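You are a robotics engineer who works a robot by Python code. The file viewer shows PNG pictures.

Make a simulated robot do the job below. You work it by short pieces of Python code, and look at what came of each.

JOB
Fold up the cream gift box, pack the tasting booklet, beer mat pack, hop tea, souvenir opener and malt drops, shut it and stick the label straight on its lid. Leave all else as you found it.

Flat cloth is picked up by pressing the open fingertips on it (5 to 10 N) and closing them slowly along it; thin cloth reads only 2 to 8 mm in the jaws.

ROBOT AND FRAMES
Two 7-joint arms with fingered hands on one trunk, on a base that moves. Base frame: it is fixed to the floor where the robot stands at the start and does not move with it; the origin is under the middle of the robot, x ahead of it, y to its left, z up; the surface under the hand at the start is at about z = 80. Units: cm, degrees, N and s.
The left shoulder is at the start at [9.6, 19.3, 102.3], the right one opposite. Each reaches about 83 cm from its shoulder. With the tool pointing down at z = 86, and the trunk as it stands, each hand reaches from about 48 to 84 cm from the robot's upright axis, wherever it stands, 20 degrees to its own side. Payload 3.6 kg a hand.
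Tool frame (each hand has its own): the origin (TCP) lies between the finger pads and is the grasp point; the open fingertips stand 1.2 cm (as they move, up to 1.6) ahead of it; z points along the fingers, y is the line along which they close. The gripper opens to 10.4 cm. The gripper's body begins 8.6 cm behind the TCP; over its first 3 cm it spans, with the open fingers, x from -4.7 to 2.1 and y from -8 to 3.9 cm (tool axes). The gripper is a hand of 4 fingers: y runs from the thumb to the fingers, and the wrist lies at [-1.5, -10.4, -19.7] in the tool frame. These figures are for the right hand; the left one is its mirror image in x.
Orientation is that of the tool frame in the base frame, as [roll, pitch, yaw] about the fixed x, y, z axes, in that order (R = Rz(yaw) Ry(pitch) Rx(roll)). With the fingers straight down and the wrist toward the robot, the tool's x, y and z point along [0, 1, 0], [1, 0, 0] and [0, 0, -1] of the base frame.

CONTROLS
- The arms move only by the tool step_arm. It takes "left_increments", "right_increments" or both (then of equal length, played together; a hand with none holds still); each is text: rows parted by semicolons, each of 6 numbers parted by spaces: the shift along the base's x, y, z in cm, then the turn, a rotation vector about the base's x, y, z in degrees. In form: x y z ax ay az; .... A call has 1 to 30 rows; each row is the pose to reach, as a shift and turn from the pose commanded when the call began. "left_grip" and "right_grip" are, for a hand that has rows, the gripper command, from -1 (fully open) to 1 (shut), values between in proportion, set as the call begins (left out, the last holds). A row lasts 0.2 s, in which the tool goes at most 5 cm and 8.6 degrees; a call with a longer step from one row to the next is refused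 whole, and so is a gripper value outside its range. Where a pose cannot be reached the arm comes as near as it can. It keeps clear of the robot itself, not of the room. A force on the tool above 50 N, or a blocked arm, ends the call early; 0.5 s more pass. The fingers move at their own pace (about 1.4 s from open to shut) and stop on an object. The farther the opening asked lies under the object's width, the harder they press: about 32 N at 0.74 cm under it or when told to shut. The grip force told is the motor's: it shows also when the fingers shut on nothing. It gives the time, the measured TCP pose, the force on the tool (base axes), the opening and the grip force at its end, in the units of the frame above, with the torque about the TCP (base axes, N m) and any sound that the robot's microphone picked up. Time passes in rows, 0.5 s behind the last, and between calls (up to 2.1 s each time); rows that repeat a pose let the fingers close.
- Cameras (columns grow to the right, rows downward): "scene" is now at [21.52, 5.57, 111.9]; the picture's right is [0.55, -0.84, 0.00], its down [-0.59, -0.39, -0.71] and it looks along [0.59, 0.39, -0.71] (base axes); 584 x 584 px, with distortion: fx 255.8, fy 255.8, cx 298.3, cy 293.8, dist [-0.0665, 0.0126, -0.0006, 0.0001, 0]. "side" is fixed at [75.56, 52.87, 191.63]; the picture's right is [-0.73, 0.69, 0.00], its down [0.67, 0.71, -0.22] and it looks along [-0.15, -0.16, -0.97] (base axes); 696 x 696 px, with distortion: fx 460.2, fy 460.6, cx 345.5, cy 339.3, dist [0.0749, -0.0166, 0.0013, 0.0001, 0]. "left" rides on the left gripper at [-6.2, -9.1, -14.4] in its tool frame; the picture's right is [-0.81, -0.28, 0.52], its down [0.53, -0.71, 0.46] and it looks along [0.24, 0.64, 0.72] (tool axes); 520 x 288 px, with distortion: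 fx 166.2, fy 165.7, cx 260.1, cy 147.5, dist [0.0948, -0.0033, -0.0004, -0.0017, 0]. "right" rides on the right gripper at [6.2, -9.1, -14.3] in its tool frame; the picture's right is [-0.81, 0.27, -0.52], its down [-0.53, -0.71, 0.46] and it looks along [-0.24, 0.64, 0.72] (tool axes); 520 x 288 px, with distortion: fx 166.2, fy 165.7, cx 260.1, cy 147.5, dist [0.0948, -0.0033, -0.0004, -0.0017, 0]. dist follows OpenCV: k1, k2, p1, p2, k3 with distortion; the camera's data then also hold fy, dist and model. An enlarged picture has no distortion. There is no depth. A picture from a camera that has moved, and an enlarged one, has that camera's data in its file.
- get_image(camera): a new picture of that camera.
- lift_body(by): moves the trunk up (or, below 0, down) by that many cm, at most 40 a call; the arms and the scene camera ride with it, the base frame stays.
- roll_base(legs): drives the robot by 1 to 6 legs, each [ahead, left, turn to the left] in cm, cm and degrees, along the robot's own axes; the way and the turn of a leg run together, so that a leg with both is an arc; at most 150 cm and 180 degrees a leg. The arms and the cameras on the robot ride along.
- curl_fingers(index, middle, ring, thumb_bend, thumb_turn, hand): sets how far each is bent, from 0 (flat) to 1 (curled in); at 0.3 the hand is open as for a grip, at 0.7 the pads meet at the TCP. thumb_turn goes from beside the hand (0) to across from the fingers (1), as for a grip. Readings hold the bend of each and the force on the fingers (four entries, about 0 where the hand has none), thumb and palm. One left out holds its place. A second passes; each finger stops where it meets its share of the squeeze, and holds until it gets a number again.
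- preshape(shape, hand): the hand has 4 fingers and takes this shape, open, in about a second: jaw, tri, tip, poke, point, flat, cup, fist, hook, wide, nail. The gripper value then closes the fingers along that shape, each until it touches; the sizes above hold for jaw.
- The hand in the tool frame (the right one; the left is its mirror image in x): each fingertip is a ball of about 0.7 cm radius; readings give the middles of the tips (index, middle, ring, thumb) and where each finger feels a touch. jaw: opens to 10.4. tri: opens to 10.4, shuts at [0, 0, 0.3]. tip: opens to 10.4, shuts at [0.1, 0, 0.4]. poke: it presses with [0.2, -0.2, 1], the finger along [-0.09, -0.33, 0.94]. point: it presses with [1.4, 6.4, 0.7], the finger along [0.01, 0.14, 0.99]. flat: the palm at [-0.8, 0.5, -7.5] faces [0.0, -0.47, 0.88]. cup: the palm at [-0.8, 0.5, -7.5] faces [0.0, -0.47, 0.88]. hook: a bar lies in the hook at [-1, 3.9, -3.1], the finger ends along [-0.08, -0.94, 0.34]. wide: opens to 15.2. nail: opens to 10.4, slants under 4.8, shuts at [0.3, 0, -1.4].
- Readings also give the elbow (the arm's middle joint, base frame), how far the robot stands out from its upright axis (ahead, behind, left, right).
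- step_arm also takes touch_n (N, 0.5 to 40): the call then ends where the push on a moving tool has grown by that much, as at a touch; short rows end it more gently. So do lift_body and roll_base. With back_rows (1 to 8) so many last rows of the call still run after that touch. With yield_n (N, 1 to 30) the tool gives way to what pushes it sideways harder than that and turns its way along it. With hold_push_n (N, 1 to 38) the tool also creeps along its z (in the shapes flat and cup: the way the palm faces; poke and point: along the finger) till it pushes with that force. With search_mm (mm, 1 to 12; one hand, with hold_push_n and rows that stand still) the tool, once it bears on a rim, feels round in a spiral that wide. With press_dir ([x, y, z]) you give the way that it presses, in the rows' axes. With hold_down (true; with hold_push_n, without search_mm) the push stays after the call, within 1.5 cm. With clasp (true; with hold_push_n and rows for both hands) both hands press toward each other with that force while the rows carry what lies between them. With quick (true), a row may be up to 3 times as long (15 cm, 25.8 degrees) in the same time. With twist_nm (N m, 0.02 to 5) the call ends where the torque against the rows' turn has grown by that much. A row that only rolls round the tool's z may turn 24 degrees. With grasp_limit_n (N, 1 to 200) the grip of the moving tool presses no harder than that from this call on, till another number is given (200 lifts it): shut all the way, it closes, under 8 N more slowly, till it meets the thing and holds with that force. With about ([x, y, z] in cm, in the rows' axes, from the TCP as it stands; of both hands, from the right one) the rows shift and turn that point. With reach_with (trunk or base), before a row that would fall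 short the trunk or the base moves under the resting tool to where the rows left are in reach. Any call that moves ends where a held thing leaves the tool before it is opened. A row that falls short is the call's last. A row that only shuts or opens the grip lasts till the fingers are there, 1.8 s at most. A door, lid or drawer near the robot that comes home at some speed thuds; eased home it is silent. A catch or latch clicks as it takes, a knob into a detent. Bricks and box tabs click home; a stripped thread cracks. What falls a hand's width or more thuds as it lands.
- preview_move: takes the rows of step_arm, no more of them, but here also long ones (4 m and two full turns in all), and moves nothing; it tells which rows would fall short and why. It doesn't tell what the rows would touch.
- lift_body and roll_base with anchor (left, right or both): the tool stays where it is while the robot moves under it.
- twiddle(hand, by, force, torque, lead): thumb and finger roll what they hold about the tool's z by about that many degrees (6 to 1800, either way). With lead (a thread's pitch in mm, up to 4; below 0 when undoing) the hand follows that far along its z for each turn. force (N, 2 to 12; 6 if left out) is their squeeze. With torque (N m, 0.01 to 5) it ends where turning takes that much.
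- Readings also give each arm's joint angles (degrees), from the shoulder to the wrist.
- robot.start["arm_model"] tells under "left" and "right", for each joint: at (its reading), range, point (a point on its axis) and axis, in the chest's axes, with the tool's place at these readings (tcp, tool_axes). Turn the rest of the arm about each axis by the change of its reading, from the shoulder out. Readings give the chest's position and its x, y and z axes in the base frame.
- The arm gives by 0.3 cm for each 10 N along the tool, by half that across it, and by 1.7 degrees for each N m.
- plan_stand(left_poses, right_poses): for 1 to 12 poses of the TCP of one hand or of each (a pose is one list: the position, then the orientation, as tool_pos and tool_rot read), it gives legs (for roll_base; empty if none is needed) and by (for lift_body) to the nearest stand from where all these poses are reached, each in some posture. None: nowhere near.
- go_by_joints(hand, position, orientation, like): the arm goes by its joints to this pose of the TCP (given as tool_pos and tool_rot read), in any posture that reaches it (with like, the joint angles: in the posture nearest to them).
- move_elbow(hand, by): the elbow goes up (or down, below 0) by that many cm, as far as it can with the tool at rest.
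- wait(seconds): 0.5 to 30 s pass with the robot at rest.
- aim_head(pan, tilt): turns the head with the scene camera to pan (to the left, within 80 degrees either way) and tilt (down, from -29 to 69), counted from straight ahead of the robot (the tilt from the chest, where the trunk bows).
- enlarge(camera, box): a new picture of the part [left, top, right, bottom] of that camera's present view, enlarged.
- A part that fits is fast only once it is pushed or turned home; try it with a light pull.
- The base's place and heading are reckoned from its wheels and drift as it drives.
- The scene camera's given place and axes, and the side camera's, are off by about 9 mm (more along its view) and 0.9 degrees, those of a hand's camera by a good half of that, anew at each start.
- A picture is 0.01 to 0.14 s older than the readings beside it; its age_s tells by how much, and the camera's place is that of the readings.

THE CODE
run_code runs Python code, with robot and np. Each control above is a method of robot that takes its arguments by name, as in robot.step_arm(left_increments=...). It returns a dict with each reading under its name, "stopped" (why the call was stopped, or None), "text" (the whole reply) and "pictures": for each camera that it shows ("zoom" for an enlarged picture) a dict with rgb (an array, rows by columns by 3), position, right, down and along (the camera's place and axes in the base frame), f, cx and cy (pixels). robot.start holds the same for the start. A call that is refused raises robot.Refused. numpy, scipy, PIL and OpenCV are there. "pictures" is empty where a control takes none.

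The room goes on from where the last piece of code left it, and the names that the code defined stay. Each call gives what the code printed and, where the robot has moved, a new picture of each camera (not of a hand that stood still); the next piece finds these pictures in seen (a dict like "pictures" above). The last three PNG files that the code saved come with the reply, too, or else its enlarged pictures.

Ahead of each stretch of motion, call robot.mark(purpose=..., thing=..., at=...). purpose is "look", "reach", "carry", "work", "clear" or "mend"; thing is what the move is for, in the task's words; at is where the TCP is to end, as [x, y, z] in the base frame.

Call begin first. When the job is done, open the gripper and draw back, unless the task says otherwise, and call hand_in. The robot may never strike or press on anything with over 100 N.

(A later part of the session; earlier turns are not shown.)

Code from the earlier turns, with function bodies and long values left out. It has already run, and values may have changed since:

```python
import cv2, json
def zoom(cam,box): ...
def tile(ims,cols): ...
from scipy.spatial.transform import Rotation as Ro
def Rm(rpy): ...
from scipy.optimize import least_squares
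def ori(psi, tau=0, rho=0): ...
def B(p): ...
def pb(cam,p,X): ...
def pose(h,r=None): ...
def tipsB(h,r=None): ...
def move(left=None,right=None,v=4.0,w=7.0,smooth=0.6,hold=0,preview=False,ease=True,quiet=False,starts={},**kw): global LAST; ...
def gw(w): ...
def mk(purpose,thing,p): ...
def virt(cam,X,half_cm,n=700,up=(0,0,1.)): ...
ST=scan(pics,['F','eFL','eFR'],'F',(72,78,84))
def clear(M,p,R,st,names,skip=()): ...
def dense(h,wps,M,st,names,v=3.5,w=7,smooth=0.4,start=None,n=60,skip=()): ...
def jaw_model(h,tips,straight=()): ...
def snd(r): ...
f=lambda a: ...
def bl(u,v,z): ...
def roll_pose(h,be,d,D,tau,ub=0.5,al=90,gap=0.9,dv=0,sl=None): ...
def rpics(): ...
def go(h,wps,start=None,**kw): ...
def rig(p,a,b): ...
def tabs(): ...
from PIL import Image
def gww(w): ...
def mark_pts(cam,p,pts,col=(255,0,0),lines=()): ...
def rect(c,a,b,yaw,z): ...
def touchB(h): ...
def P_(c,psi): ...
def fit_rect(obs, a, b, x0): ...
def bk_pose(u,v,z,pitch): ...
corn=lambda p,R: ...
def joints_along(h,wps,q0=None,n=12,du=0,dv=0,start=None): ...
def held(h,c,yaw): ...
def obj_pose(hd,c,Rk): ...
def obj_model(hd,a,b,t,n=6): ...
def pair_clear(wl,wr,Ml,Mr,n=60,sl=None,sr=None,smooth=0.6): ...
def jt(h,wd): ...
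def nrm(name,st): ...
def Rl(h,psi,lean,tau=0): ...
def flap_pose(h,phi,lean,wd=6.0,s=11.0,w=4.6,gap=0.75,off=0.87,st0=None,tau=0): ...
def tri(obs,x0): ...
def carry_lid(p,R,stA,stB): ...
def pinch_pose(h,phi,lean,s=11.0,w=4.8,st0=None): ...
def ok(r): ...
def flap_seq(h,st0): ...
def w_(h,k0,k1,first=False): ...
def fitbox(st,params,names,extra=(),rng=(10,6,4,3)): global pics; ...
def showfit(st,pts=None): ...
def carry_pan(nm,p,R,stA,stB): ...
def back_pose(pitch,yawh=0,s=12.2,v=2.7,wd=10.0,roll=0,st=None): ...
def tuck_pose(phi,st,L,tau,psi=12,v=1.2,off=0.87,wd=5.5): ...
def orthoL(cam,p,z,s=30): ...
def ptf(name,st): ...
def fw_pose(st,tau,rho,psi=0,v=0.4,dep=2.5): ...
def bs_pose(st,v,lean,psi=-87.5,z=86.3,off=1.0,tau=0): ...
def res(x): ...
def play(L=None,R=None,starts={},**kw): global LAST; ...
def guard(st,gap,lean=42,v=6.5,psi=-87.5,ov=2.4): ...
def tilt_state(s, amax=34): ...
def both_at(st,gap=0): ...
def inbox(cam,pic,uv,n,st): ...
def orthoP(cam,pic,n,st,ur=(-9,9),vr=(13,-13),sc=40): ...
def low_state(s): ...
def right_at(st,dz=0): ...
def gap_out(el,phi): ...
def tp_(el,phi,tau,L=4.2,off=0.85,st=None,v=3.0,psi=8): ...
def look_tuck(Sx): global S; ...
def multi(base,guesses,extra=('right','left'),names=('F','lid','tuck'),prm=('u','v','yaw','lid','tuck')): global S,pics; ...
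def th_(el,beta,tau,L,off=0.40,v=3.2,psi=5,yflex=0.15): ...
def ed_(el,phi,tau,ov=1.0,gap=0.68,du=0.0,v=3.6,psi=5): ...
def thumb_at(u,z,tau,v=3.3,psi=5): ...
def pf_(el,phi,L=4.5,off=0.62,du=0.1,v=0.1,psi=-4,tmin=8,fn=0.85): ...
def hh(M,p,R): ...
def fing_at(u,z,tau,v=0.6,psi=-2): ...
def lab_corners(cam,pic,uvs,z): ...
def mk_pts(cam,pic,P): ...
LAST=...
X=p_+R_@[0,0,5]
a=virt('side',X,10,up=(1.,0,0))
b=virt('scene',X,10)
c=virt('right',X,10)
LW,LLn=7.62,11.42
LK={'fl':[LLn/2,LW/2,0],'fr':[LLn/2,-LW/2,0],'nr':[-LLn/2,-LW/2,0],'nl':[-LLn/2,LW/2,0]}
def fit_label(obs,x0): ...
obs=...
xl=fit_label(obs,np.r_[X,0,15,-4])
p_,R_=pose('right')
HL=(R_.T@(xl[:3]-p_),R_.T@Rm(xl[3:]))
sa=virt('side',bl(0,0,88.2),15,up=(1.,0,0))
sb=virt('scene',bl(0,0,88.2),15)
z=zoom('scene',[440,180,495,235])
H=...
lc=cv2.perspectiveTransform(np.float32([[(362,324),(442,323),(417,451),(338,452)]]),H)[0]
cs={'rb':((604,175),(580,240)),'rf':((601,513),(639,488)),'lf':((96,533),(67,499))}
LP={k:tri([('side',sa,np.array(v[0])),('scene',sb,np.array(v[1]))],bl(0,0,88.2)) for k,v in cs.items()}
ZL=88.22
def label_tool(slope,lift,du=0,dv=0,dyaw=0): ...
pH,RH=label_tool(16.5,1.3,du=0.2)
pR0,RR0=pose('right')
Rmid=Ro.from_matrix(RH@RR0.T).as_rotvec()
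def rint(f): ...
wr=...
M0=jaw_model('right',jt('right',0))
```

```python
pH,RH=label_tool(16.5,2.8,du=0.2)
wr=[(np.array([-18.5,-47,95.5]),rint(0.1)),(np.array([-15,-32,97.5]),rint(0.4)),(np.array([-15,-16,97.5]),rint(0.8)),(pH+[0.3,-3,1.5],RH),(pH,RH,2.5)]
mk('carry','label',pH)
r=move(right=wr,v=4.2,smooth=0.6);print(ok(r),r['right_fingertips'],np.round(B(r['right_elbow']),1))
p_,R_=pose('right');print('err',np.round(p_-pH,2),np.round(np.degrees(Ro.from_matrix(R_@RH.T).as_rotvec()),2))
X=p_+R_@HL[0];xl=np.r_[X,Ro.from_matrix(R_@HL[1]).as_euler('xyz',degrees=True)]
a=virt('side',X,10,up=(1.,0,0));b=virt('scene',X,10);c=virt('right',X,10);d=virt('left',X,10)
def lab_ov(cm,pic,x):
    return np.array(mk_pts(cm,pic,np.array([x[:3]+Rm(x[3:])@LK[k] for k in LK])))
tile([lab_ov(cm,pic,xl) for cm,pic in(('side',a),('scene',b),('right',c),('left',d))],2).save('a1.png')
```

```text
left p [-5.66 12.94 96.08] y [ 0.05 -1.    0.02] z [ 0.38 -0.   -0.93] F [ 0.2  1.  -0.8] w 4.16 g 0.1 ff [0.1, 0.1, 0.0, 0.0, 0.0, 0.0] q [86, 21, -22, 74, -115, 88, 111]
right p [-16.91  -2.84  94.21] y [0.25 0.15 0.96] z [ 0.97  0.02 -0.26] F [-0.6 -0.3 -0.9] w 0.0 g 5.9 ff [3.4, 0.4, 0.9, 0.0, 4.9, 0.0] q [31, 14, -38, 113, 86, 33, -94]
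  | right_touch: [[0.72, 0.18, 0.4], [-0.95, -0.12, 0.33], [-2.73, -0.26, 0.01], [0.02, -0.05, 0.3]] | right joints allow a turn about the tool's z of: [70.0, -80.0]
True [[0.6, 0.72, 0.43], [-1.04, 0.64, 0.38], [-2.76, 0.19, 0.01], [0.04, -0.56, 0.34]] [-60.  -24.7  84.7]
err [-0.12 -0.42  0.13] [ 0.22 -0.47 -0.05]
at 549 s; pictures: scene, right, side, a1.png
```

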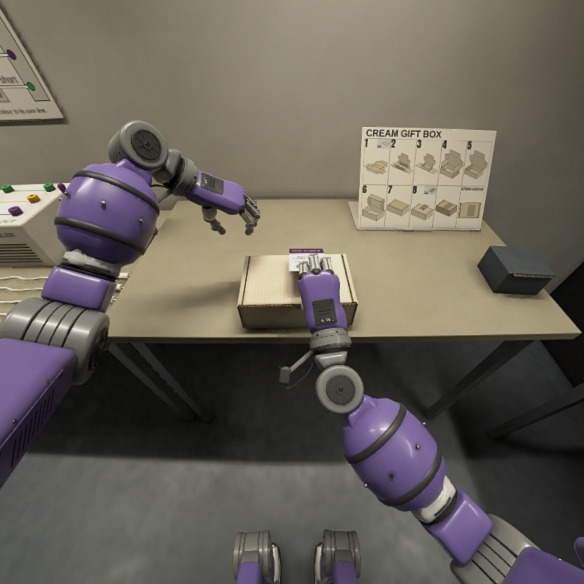

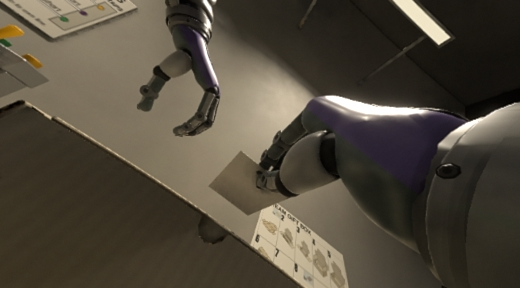

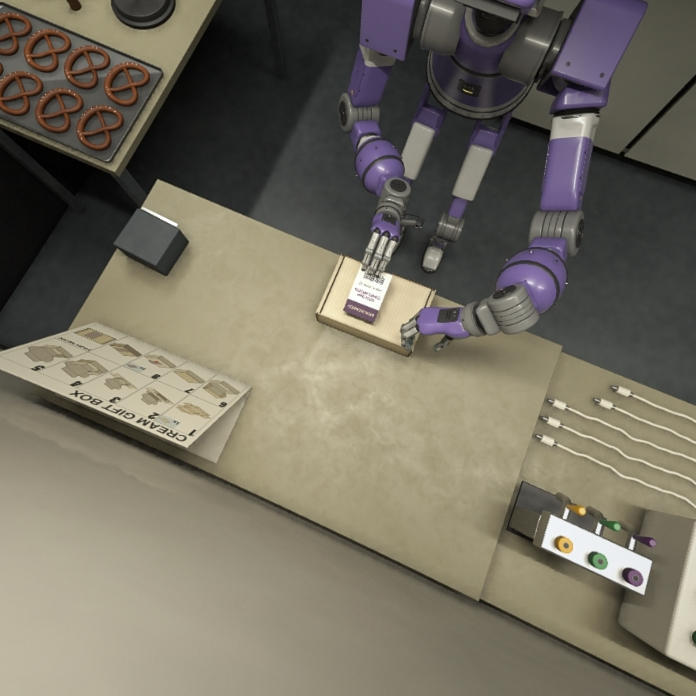

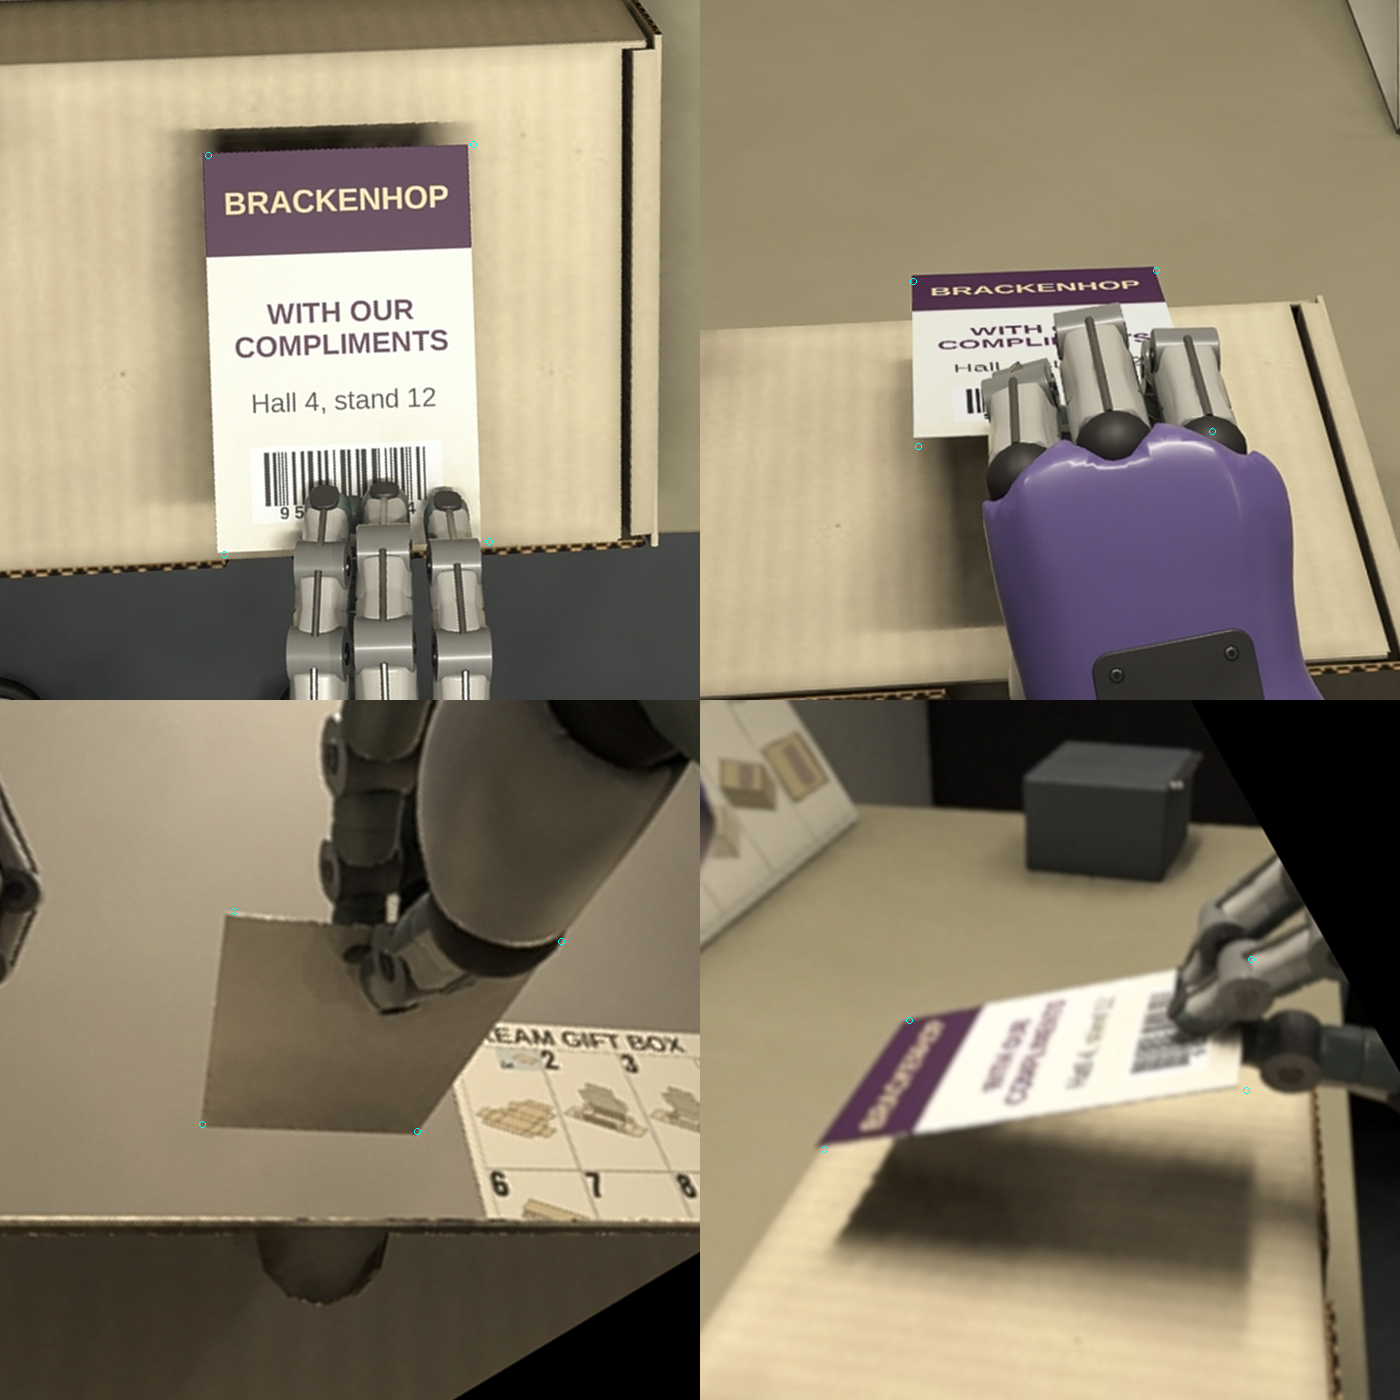

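```python
obs=[('side',a,'fl',(203,153)),('side',a,'fr',(468,145)),('side',a,'nl',(218,551)),('scene',b,'fl',(212,276)),('scene',b,'fr',(454,267)),('scene',b,'nl',(214,437)),('left',d,'fl',(116,447)),('left',d,'fr',(204,315)),('left',d,'nl',(537,385))]
x1=fit_label(obs[:6],xl);x2=fit_label(obs,xl);x3=fit_label(obs+[('right',c,'nl',(227,213)),('right',c,'fl',(203,424)),('right',c,'fr',(418,432))],xl);print(np.round(xl,2))
xl=x2;HL=(R_.T@(xl[:3]-p_),R_.T@Rm(xl[3:]))
pF,RF=label_tool(16.5,0.0);print('final',np.round(pF,2),'move',np.round(pF-p_,2),np.round(np.degrees(Ro.from_matrix(RF@R_.T).as_rotvec()),2))
print(clear(M0,pF,RF,ST,['lid','F']))
TL4=np.array(LAST['left_fingertips']);ML4=jaw_model('left',TL4)
Rb=Rm([0,0,ST['yaw']]);far=np.array([ST['u'],ST['v'],ZL+0.1])+Rb@np.array([LLn/2,-2.0,0]);nL=Rb@Rm([0,16.5,0])@np.array([0,0,1.]);dn=Rb@Rm([0,16.5,0])@np.array([-1,0,0.])
best=None
for tau in np.arange(-4,8,0.25):
    R=Rb@Rm([0,-13,0])@ori(-85,tau);P=TL4@R.T;e=abs((P[0]-P[3])@nL)
    if best is None or e<best[0]: best=(e,tau,R)
RLp=best[2];P=TL4@RLp.T;mid=(P[0]+P[3])/2
pLp=far+dn*1.35+nL*0.75-mid+[0.25,0,0]
print(best[:2],np.round(pLp,2),np.round(P+pLp,2).tolist(),np.round((P+pLp-far)@nL,2))
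X_=ML4[0][:,:3]@RLp.T+pLp;Y_=M0[0][:,:3]@RF.T+pF;print('hands',(np.linalg.norm(X_[:,None]-Y_[None],axis=2)-ML4[0][:,3][:,None]-M0[0][:,3][None]).min())
Tl=tipsB('left');tile([np.array(mk_pts(cm,virt(cm,Tl.mean(0),6,n=600,up=(1.,0,0) if cm=='side' else (0,0,1.)),Tl)) for cm in('side','scene')],2).save('a1.png')
wl=[(pLp+[0.3,4,4.5],RLp),(pLp+[0,0,1.6],RLp,2.5)]
pv=move(left=wl+[(pLp,RLp)],right=[(pF,RF)],preview=True)
```

```text
[-12.14  -2.67  93.     0.59  16.46   0.7 ] res [ 1.4 -0.6  2.5 -1.6  1.3  1.9 -1.9  0.2 -1.4  0.4 -2.   0.3]
[-1.211e+01 -2.670e+00  9.304e+01  7.000e-02  1.650e+01  6.200e-01] res [ 1.7 -1.7  3.1 -2.4  1.   1.  -1.6 -0.6 -1.2 -2.2 -2.3 -1.   0.9  0.4
  1.   2.7  2.8  0.5]
[-12.09  -2.71  92.96   0.2   16.28   0.53] res [ 3.2 -3.2  4.4 -3.4  1.7 -0.8 -0.2 -0.   0.1 -0.9 -1.1  1.2  0.7  0.9
  1.2  3.8  1.8  3.2 -0.  -4.6 -2.5 -1.2 -2.7 -2.2]
[-12.24  -2.81  92.86   0.22  16.03   1.01]
final [-17.13  -2.59  91.06] move [-0.22  0.24 -3.15] [-0.07  0.    0.4 ]
{'lid': '0.7 thumb', 'F': '0.9 thumb'}
(np.float64(0.007996010913235891), np.float64(1.0)) [-7.39 -2.39 89.82] [[-7.66, -5.16, 89.43], [-5.9, -5.19, 89.73], [-4.46, -5.04, 90.54], [-7.72, 0.52, 89.41]] [0.82 1.61 2.8  0.82]
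hands 5.48098581240082
7 rows: every row is in reach
left fingertips at the last pose, as now bent (base frame): [[53.1, 32.8, 89.3], [54.6, 33.5, 89.7], [56.0, 34.3, 90.5], [50.8, 38.0, 89.4]]
right fingertips at the last pose, as now bent (base frame): [[43.3, 32.4, 91.4], [44.0, 30.9, 91.5], [44.5, 29.1, 91.5], [43.3, 31.5, 90.3]]
at 549 s; pictures: scene, side, a1.png
```

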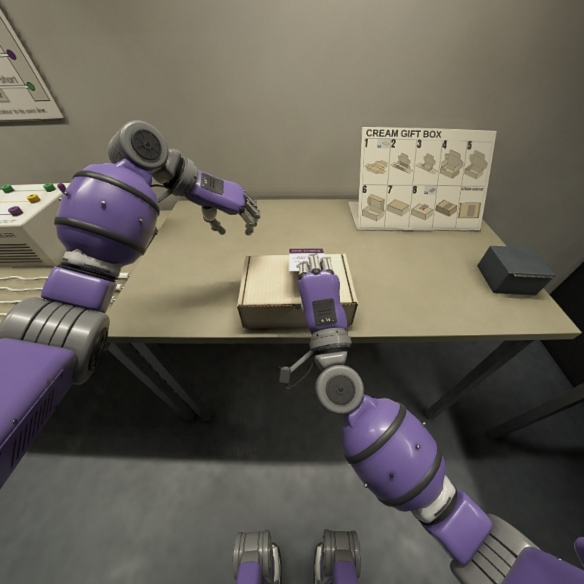

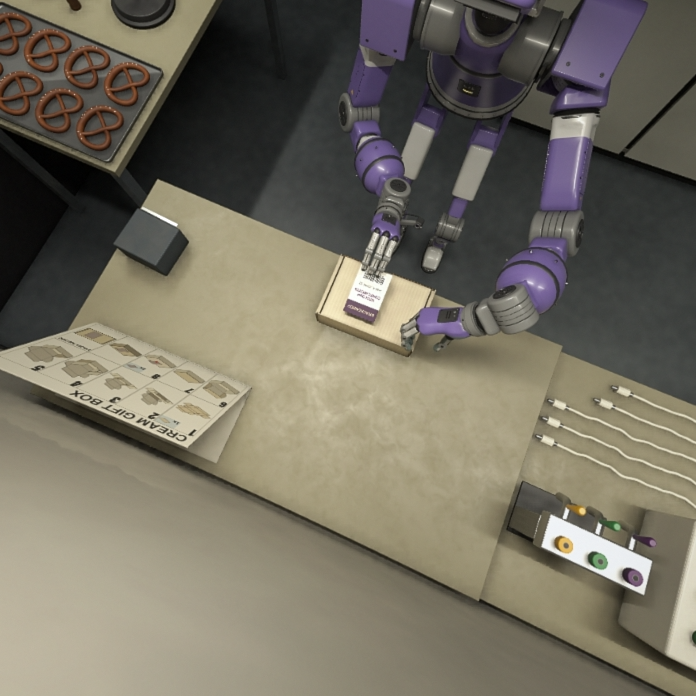

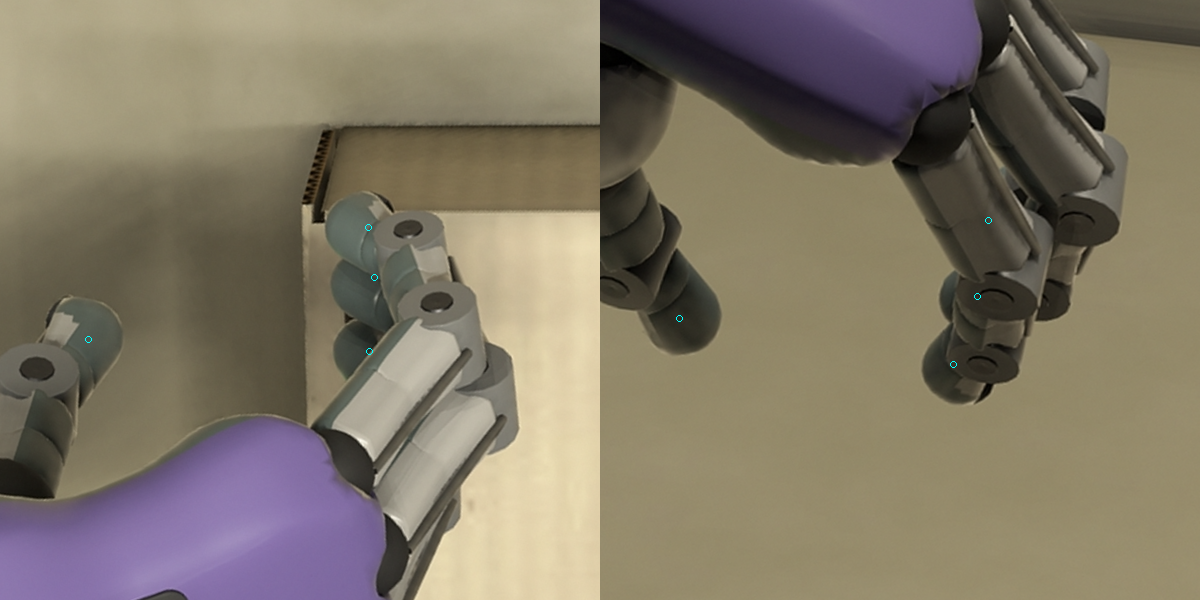

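```python
pLp=pLp-[0.15,0,0]
wl=[(pLp+[0.3,4,4.5],RLp),(pLp+[0,0,1.3],RLp,2.5)]
mk('carry','label',pF)
r=move(left=wl,right=[(pF+[0,0,1.0],RF,0.6),(pF,RF,0.4)],smooth=0.4)
p_,R_=pose('right');print('err',np.round(p_-pF,2),np.round(np.degrees(Ro.from_matrix(R_@RF.T).as_rotvec()),2),np.round(pose('left')[0]-pLp,2))
X=p_+R_@HL[0];xl=np.r_[X,Ro.from_matrix(R_@HL[1]).as_euler('xyz',degrees=True)];print(np.round(xl,2))
a=virt('side',X,10,up=(1.,0,0));b=virt('scene',X,10);c=virt('right',X,10);d=virt('left',X,10)
tile([lab_ov(cm,pic,xl) for cm,pic in(('side',a),('scene',b),('right',c),('left',d))],2).save('a1.png')
```

```text
left p [-7.2  -2.26 90.94] y [ 0.1  -0.99  0.03] z [ 0.23 -0.01 -0.97] F [-0.2 -0.1 -0.3] w 4.15 g 0.1 ff [0.1, 0.0, 0.0, 0.1, 0.1, 0.0] q [88, 8, -38, 66, -118, 79, 126]
right p [-17.13  -2.39  90.97] y [0.26 0.16 0.95] z [ 0.96  0.03 -0.27] F [0.4 0.2 1.1] w 0.0 g 5.6 ff [3.5, 0.4, 0.8, 0.0, 4.7, 0.1] q [31, 15, -40, 108, 80, 36, -85]
  | right_touch: [[0.71, 0.21, 0.34], [-0.94, -0.1, 0.32], [-2.65, -0.27, -0.03], [0.05, -0.01, 0.21]] | left joints allow a turn about the tool's z of: [40.0, -40.0] | right joints allow a turn about the tool's z of: [80.0, -90.0]
err [ 0.    0.2  -0.09] [0.13 0.5  0.23] [0.34 0.13 1.12]
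[-12.34  -2.17  89.76   0.15  17.     1.27]
at 551 s; pictures: scene, right, left, side, a1.png
```

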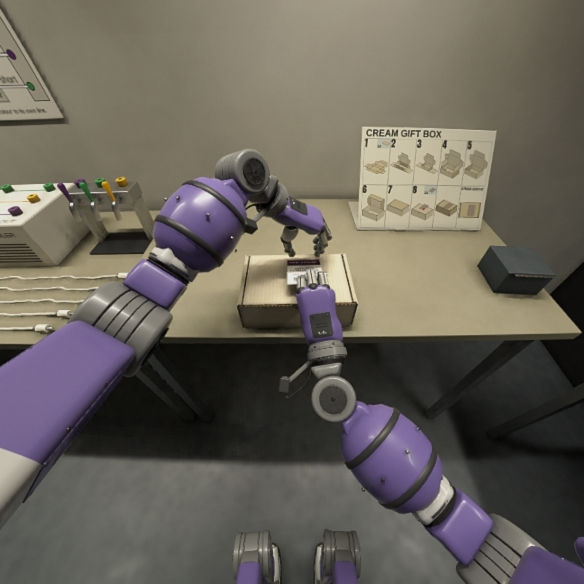

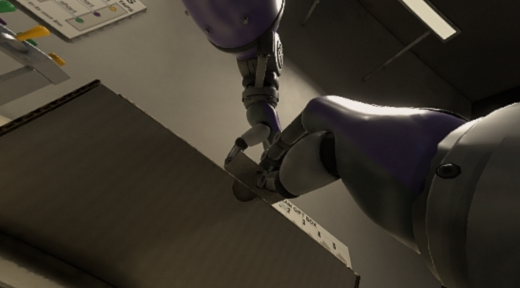

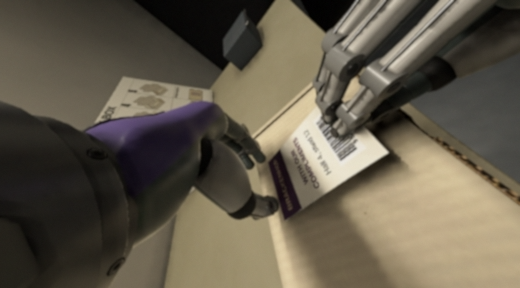

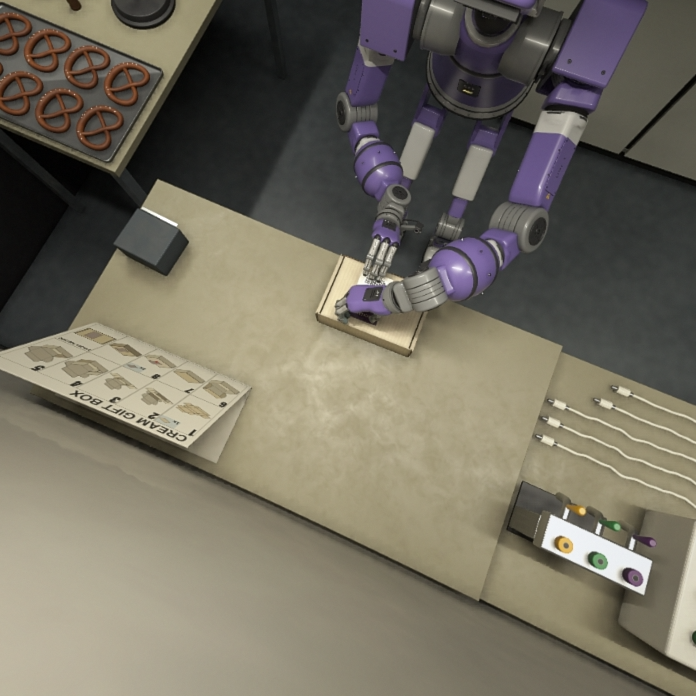

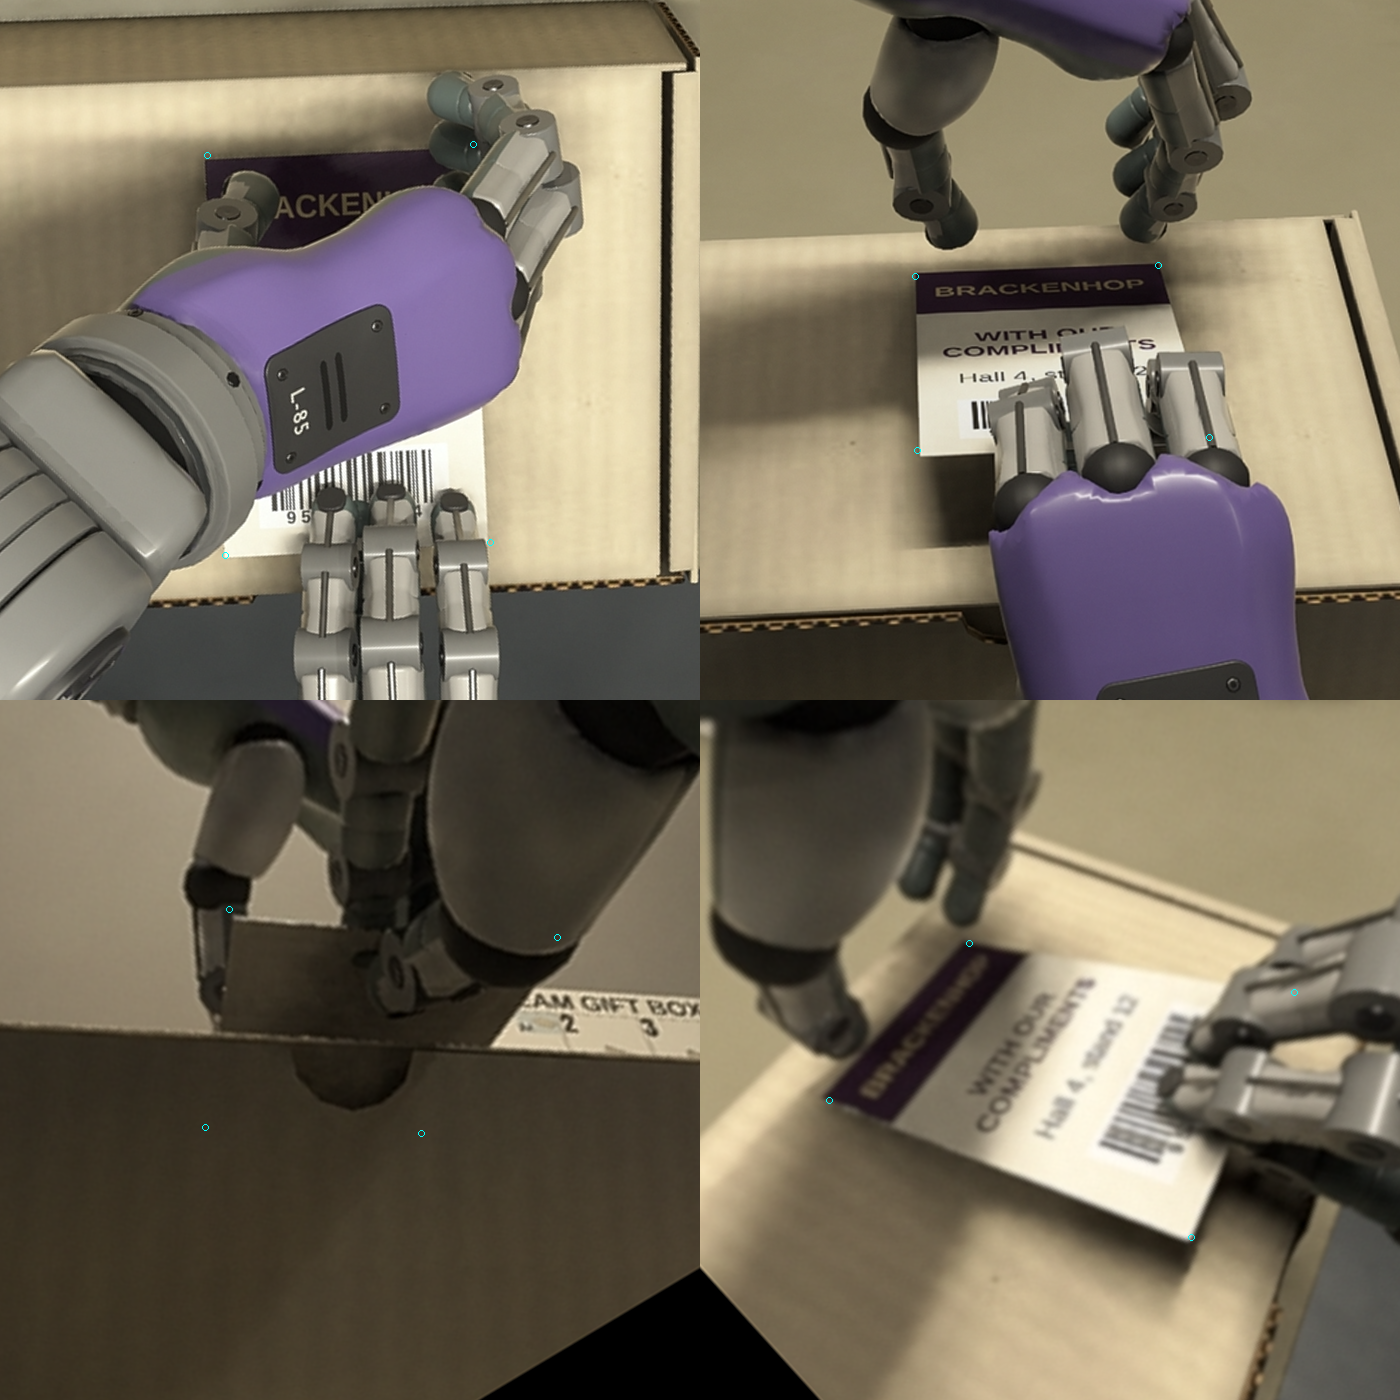

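```python
pl_,Rl_=pose('left')
sq=[(pl_+[-0.3,-0.05,-0.5],Rl_),(pl_+[-0.5,-0.1,-0.9],Rl_)]+[(pl_+[-0.5,-0.1,-0.9],Rl_)]*4
mk('work','label',pLp)
r=play(sq,None,hold_push_n=3,hold_down=True);touchB('left')
print(r['text'][-400:])
```

```text
left p [-7.62 -2.58 89.71] y [ 0.09 -0.99  0.03] z [ 0.23 -0.01 -0.97] F [-0.4  0.7  3. ] w 4.18 g 0.1 ff [1.3, 0.0, 0.0, 0.0, 1.6, 0.0] q [87, 8, -38, 67, -119, 78, 126]
right p [-17.14  -2.4   90.96] y [0.26 0.16 0.95] z [ 0.96  0.03 -0.27] F [ 0.1  0.7 -0.5] w 0.0 g 5.9 ff [3.2, 0.5, 1.0, 0.0, 4.8, 0.0] q [31, 15, -40, 108, 80, 36, -85]
  | left_mean force: [0.32, 0.18, 2.24] | left_touch: [[-1.0, 2.86, 1.27], -, -, [-0.33, -3.29, 1.21]] | right_mean force: [0.14, -0.29, 0.14] | right_touch: [[0.67, 0.15, 0.43], [-0.9, -0.14, 0.29], [-2.68, -0.22, 0.05], [0.07, 0.05, 0.23]] | left joints allow a turn about the tool's z of: [40.0, -40.0]
0 [-8.03 -5.53 88.34] from tip centre [-0.14 -0.19 -0.97]
3 [-7.98  0.65 88.35] from tip centre [-0.05  0.32 -0.97]
107.9, 79.6, 36.2, -84.9]
right_elbow: [12.83, -6.89, 84.75]
left joints allow a turn about the tool's z of: [40.0, -40.0]
trunk travel left (down, up): [-38.7, 14.9]
robot x, y, heading: [-7.04, 12.52, 23.6]
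stands out: [67.0, 26.2, 29.3, 32.5]
chest position: [-2.0, 14.65, 116.28]
chest axes: [[0.8008, 0.3461, -0.4888], [-0.3967, 0.9179, 0.0], [0.4487, 0.194, 0.8724]]
head pan, tilt: [0.0, 48.0]
at 552 s; pictures: scene, left, side
```

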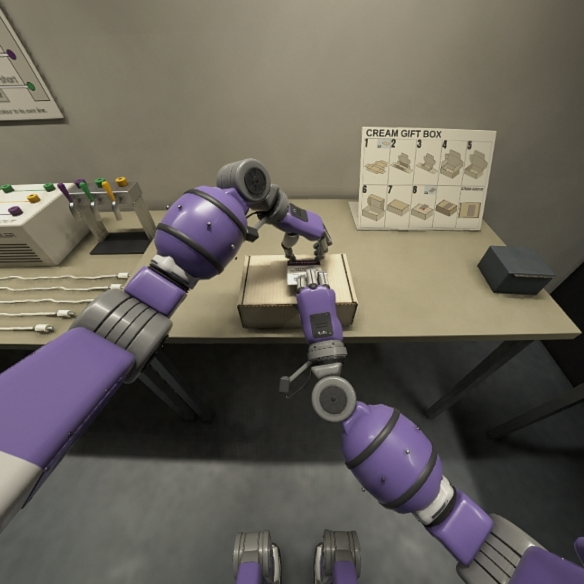

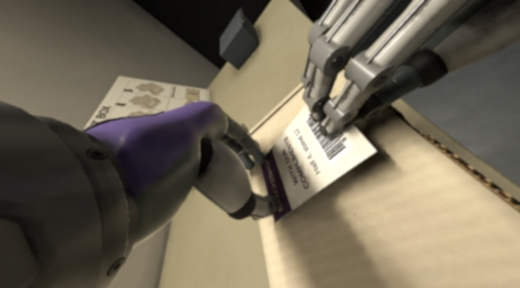

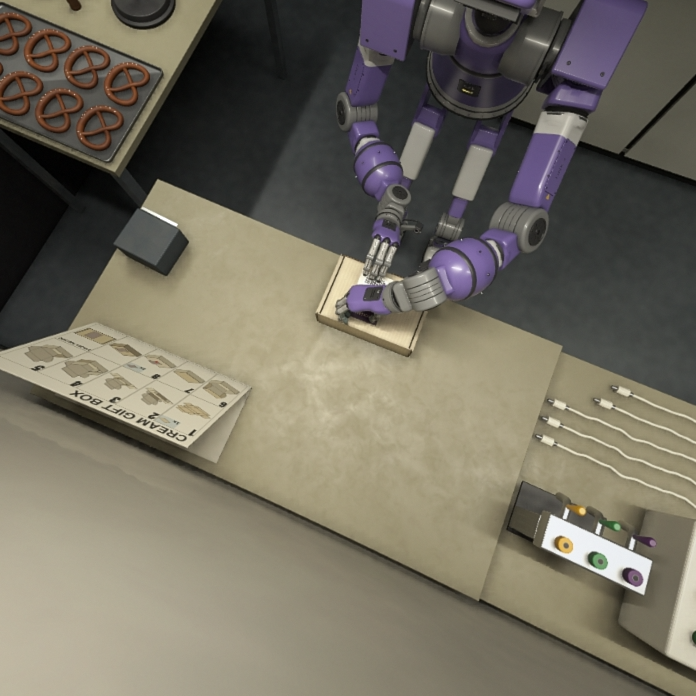

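```python
p_,R_=pose('right')
sq=[(p_+[du_,0,dz_],R_) for du_,dz_ in [(0,0.2),(0,0.35),(-0.4,0.35),(-1.1,0.25),(-1.9,0.15),(-3.0,0.2),(-4.5,0.6),(-6.0,1.2)]]
mk('clear','label',sq[-1][0])
r=play(None,sq,right_grip=gw(1.4));print(snd(r));touchB('left')
X=bl(0,-2,88.3)
a=virt('side',X,10,up=(1.,0,0));b=virt('scene',X,10);c=virt('right',X,10);d=virt('left',X,10)
xt=np.r_[X,0,0,1.0]
tile([lab_ov(cm,pic,xt) for cm,pic in(('side',a),('scene',b),('right',c),('left',d))],2).save('a1.png')
```

```text
left p [-7.7  -2.28 89.41] y [ 0.09 -1.    0.03] z [ 0.23 -0.01 -0.97] F [-1.   0.3  1.5] w 4.26 g 0.1 ff [0.0, 0.1, 0.1, 0.0, 1.5, 0.0] q [87, 8, -38, 67, -119, 77, 126]
right p [-23.07  -2.21  92.21] y [0.26 0.16 0.95] z [ 0.96  0.03 -0.27] F [-0.5 -1.  -0.9] w 1.41 g 0.0 ff [0.0, 0.0, 0.0, 0.1, 0.1, 0.0] q [23, 18, -43, 118, 79, 38, -90]
  | left_touch: [-, -, -, [-0.33, -3.16, 1.19]] | right joints allow a turn about the tool's z of: [60.0, -100.0]
[]
None
3 [-8.04  0.82 88.07] from tip centre [-0.04  0.19 -0.95]
at 554 s; pictures: scene, right, left, side, a1.png
```

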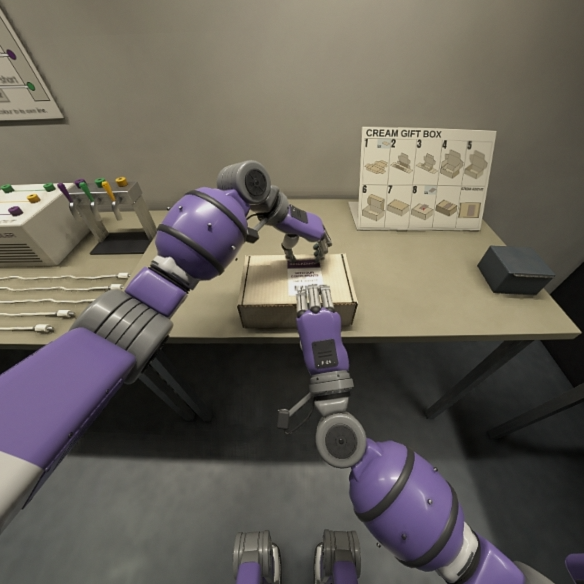

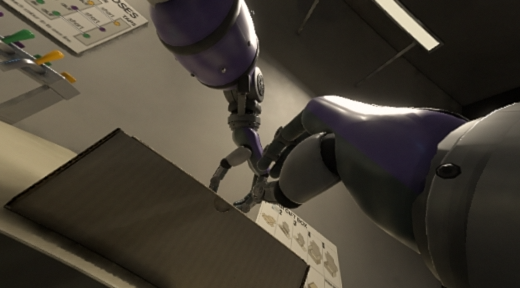

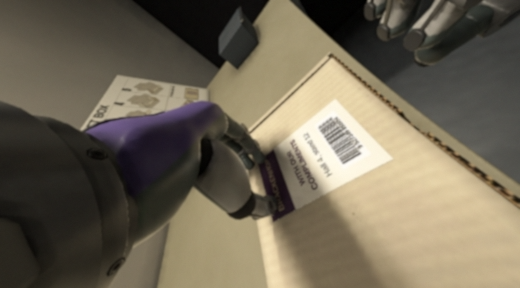

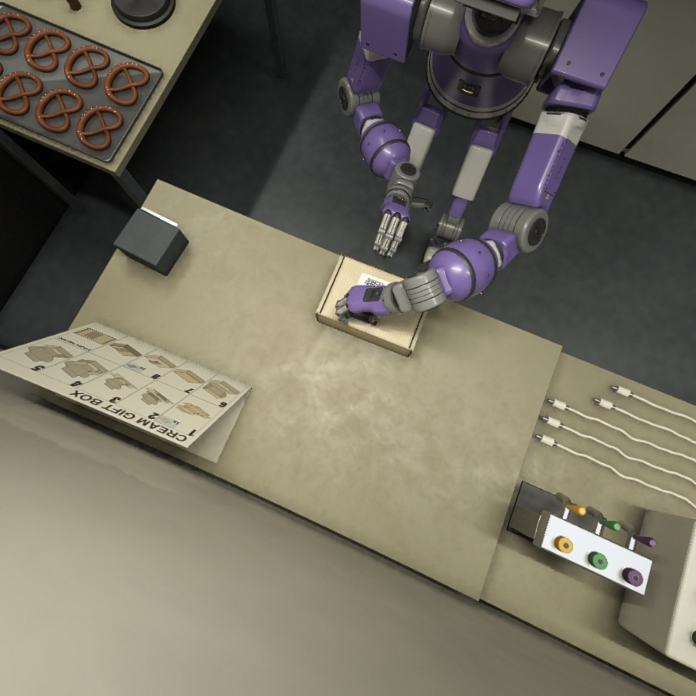

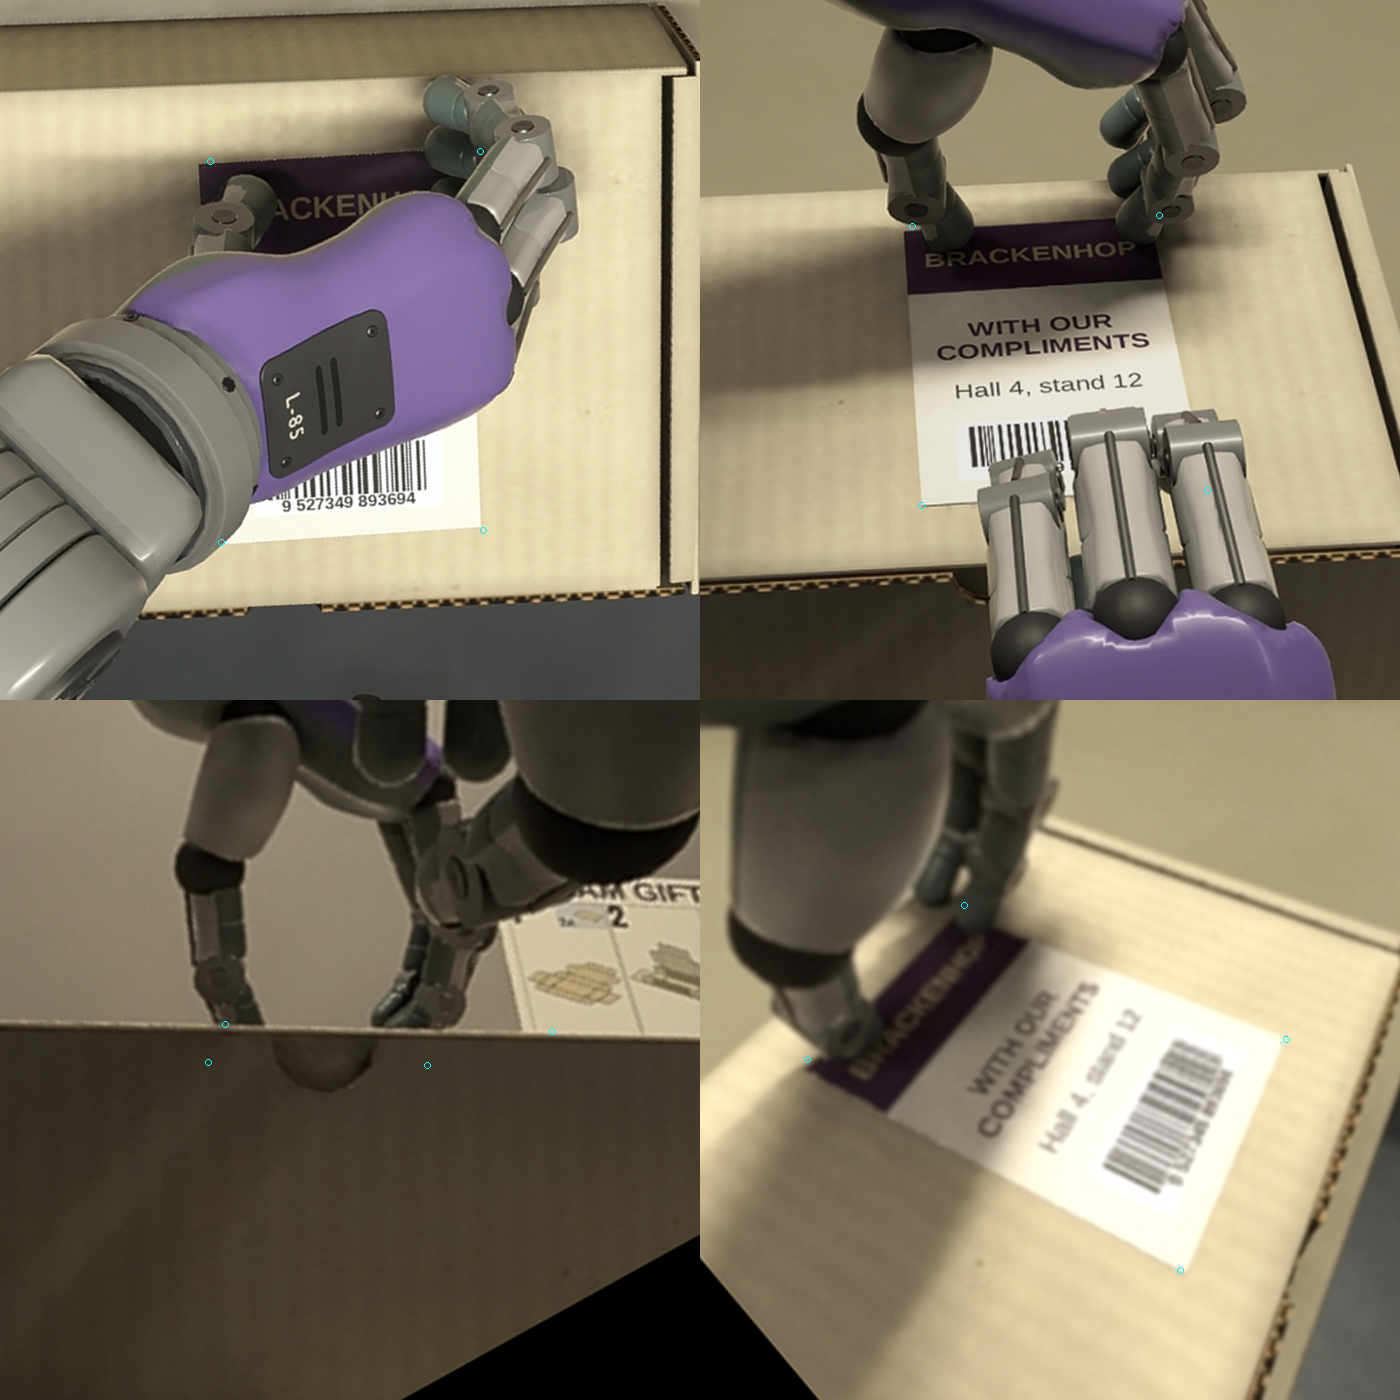

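```python
def fit_flat(obs,x0,z=88.25):
    def res(x): return np.concatenate([pb(cm,pic,np.r_[x[:2],z]+Rm([0,0,x[2]])@LK[k])[0]-np.array(uv) for cm,pic,k,uv in obs])
    so=least_squares(res,x0);print(np.round(so.x,2),np.round(so.fun,1));return so.x
fit_flat([('side',a,'fl',(199,166)),('side',a,'nr',(480,527))],[-12.6,-2.4,1]);fit_flat([('scene',b,'fl',(204,231)),('scene',b,'nl',(222,506))],[-12.6,-2.4,1])
fit_flat([('left',d,'fl',(106,368)),('left',d,'nl',(481,570)),('left',d,'nr',(583,341))],[-12.6,-2.4,1],88.15)
for cm,pic,uvl in (('side',a,[(100,87),(660,73)]),('side',a,[(200,166),(420,153)]),('side',a,[(230,544.5),(480,527)]),('side',a,[(661,80),(659,580)])):
    Q=lab_corners(cm,pic,uvl,88.25);print(round(float(np.degrees(np.arctan2(*((Q[0]-Q[1])[[1,0]])))),2))
p_,R_=pose('right')
wr=[(p_+[0.3,-2.5,4.2],R_),(np.array([-18.5,-17,98.]),ori(-2,74,-4)),(np.array([-15,-32,98.]),ori(-8,70))]
MO=jaw_model('right',jt('right',10.4));dense('right',wr,MO,ST,['lid','F','oR'],smooth=0.5);joints_along('right',wr,n=7)
pv=move(right=wr,preview=True,smooth=0.5)
```

```text
[-12.59  -2.19   2.4 ] [-0.6 -0.8  0.6  0.9]
[-12.5   -2.28   2.4 ] [-0.1 -1.9  0.1  1.4]
[-12.54  -2.35   2.06] [-0.  -1.1  0.8  1.2 -1.  -0.6]
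90.39
92.32
92.61
1.2
{'lid': (2.8, 'thumb', 0.32), 'F': (2.6, 'thumb', 0.36), 'oR': (2.5, 'thumb', 0.37)}
[-23.1  -2.2  92.2] [23, 17, -42, 118, 79, 38, -90] 0.0 26
[-22.4  -5.6  96. ] [21, 19, -35, 126, 90, 33, -100] 0.0 18
[-20.7 -10.6  97.2] [22, 23, -29, 128, 97, 33, -99] 0.0 16
[-19.  -15.8  97.8] [22, 28, -23, 128, 102, 34, -95] 0.0 16
[-17.5 -21.2  98. ] [22, 35, -18, 126, 107, 35, -90] 0.0 18
[-16.3 -26.6  98. ] [22, 42, -13, 124, 112, 36, -84] 0.0 20
[-15. -32.  98.] [22, 48, -9, 119, 115, 36, -77] 0.0 25
10 rows: every row is in reach
right fingertips at the last pose, as now bent (base frame): [[57.6, 5.8, 99.1], [58.1, 4.2, 99.1], [58.2, 2.5, 99.2], [56.8, 5.0, 96.4]]
at 554 s; pictures: scene, side
```

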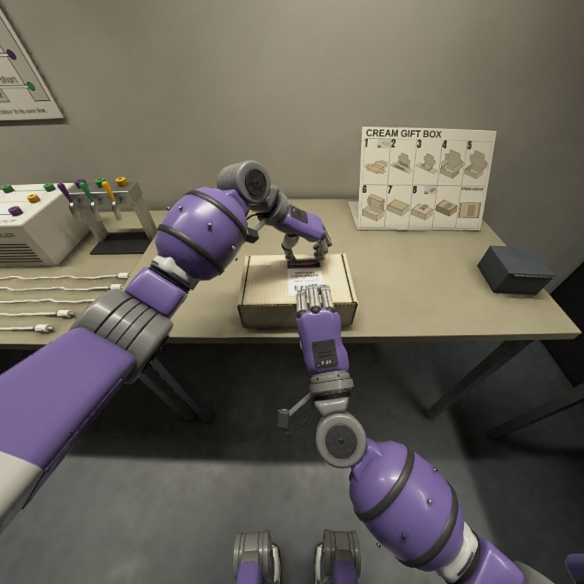

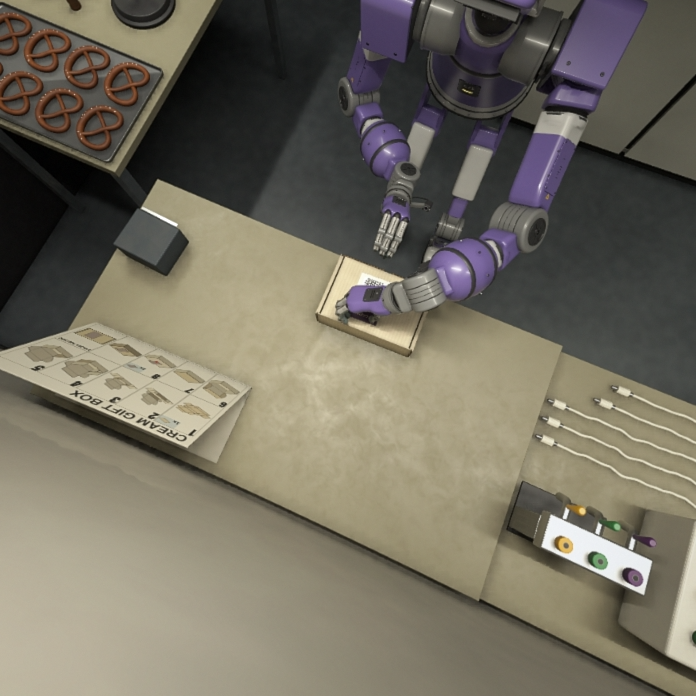

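```python
mk('clear','label',wr[-1][0])
r=move(right=wr,smooth=0.5,right_grip=-1)
if ok(r):
    pl_,Rl_=pose('left');Rl2=Ro.from_rotvec(Rl_[:,0]*np.radians(0.0)).as_matrix()@Rl_
    dr=Rm([0,0,1.5])@np.array([-1,0,0.])
    ds=[0,0,0,0.6,1.6,2.8,4.0,5.2,6.4,7.6,8.5,8.9,8.9,8.9]
    sq=[(pl_+dr*s_+[0,-0.1,0],Rl_) for s_ in ds]
    mk('work','label',sq[-1][0])
    r=play(sq,None,hold_push_n=7,press_dir=[0,0,-1]);print(snd(r));touchB('left')
```

```text
left p [-7.69 -2.3  89.43] y [ 0.09 -1.    0.03] z [ 0.23 -0.01 -0.97] F [1.2 0.1 4. ] w 4.14 g 0.0 ff [0.0, 0.0, 0.1, 0.1, 3.7, 0.1] q [87, 8, -38, 67, -119, 77, 126]
right p [-14.87 -32.03  97.95] y [ 0.33 -0.04  0.94] z [ 0.93 -0.13 -0.33] F [-1.  -0.7  0.3] w 9.56 g 0.1 ff [0.0, 0.0, 0.1, 0.0, 0.0, 0.0] q [20, 41, -4, 119, 114, 29, -82]
  | left_touch: [-, -, -, [-0.38, -3.33, 1.15]] | right joints allow a turn about the tool's z of: [200.0, -80.0]
left p [-16.5   -2.81  89.61] y [ 0.09 -1.    0.03] z [ 0.23 -0.01 -0.97] F [1.3 0.9 8.2] w 4.09 g 0.0 ff [0.0, 0.1, 0.0, 0.1, 8.8, 0.1] q [76, 15, -39, 95, -122, 82, 141]
right p [-14.91 -31.98  97.99] y [ 0.33 -0.04  0.94] z [ 0.93 -0.14 -0.33] F [-0.5  0.9  0.3] w 9.56 g 0.0 ff [0.1, 0.0, 0.1, 0.0, 0.0, 0.1] q [21, 41, -4, 119, 114, 29, -82]
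  | left_mean force: [1.7, 0.84, 6.73] | left_touch: [-, -, -, [-0.41, -3.31, 1.18]] | right_mean force: [-0.11, -0.14, 0.04] | left joints allow a turn about the tool's z of: [360.0, -40.0]
[]
None
3 [-16.92   0.44  88.27] from tip centre [-0.13  0.33 -0.96]
at 560 s; pictures: scene, right, left, side
```

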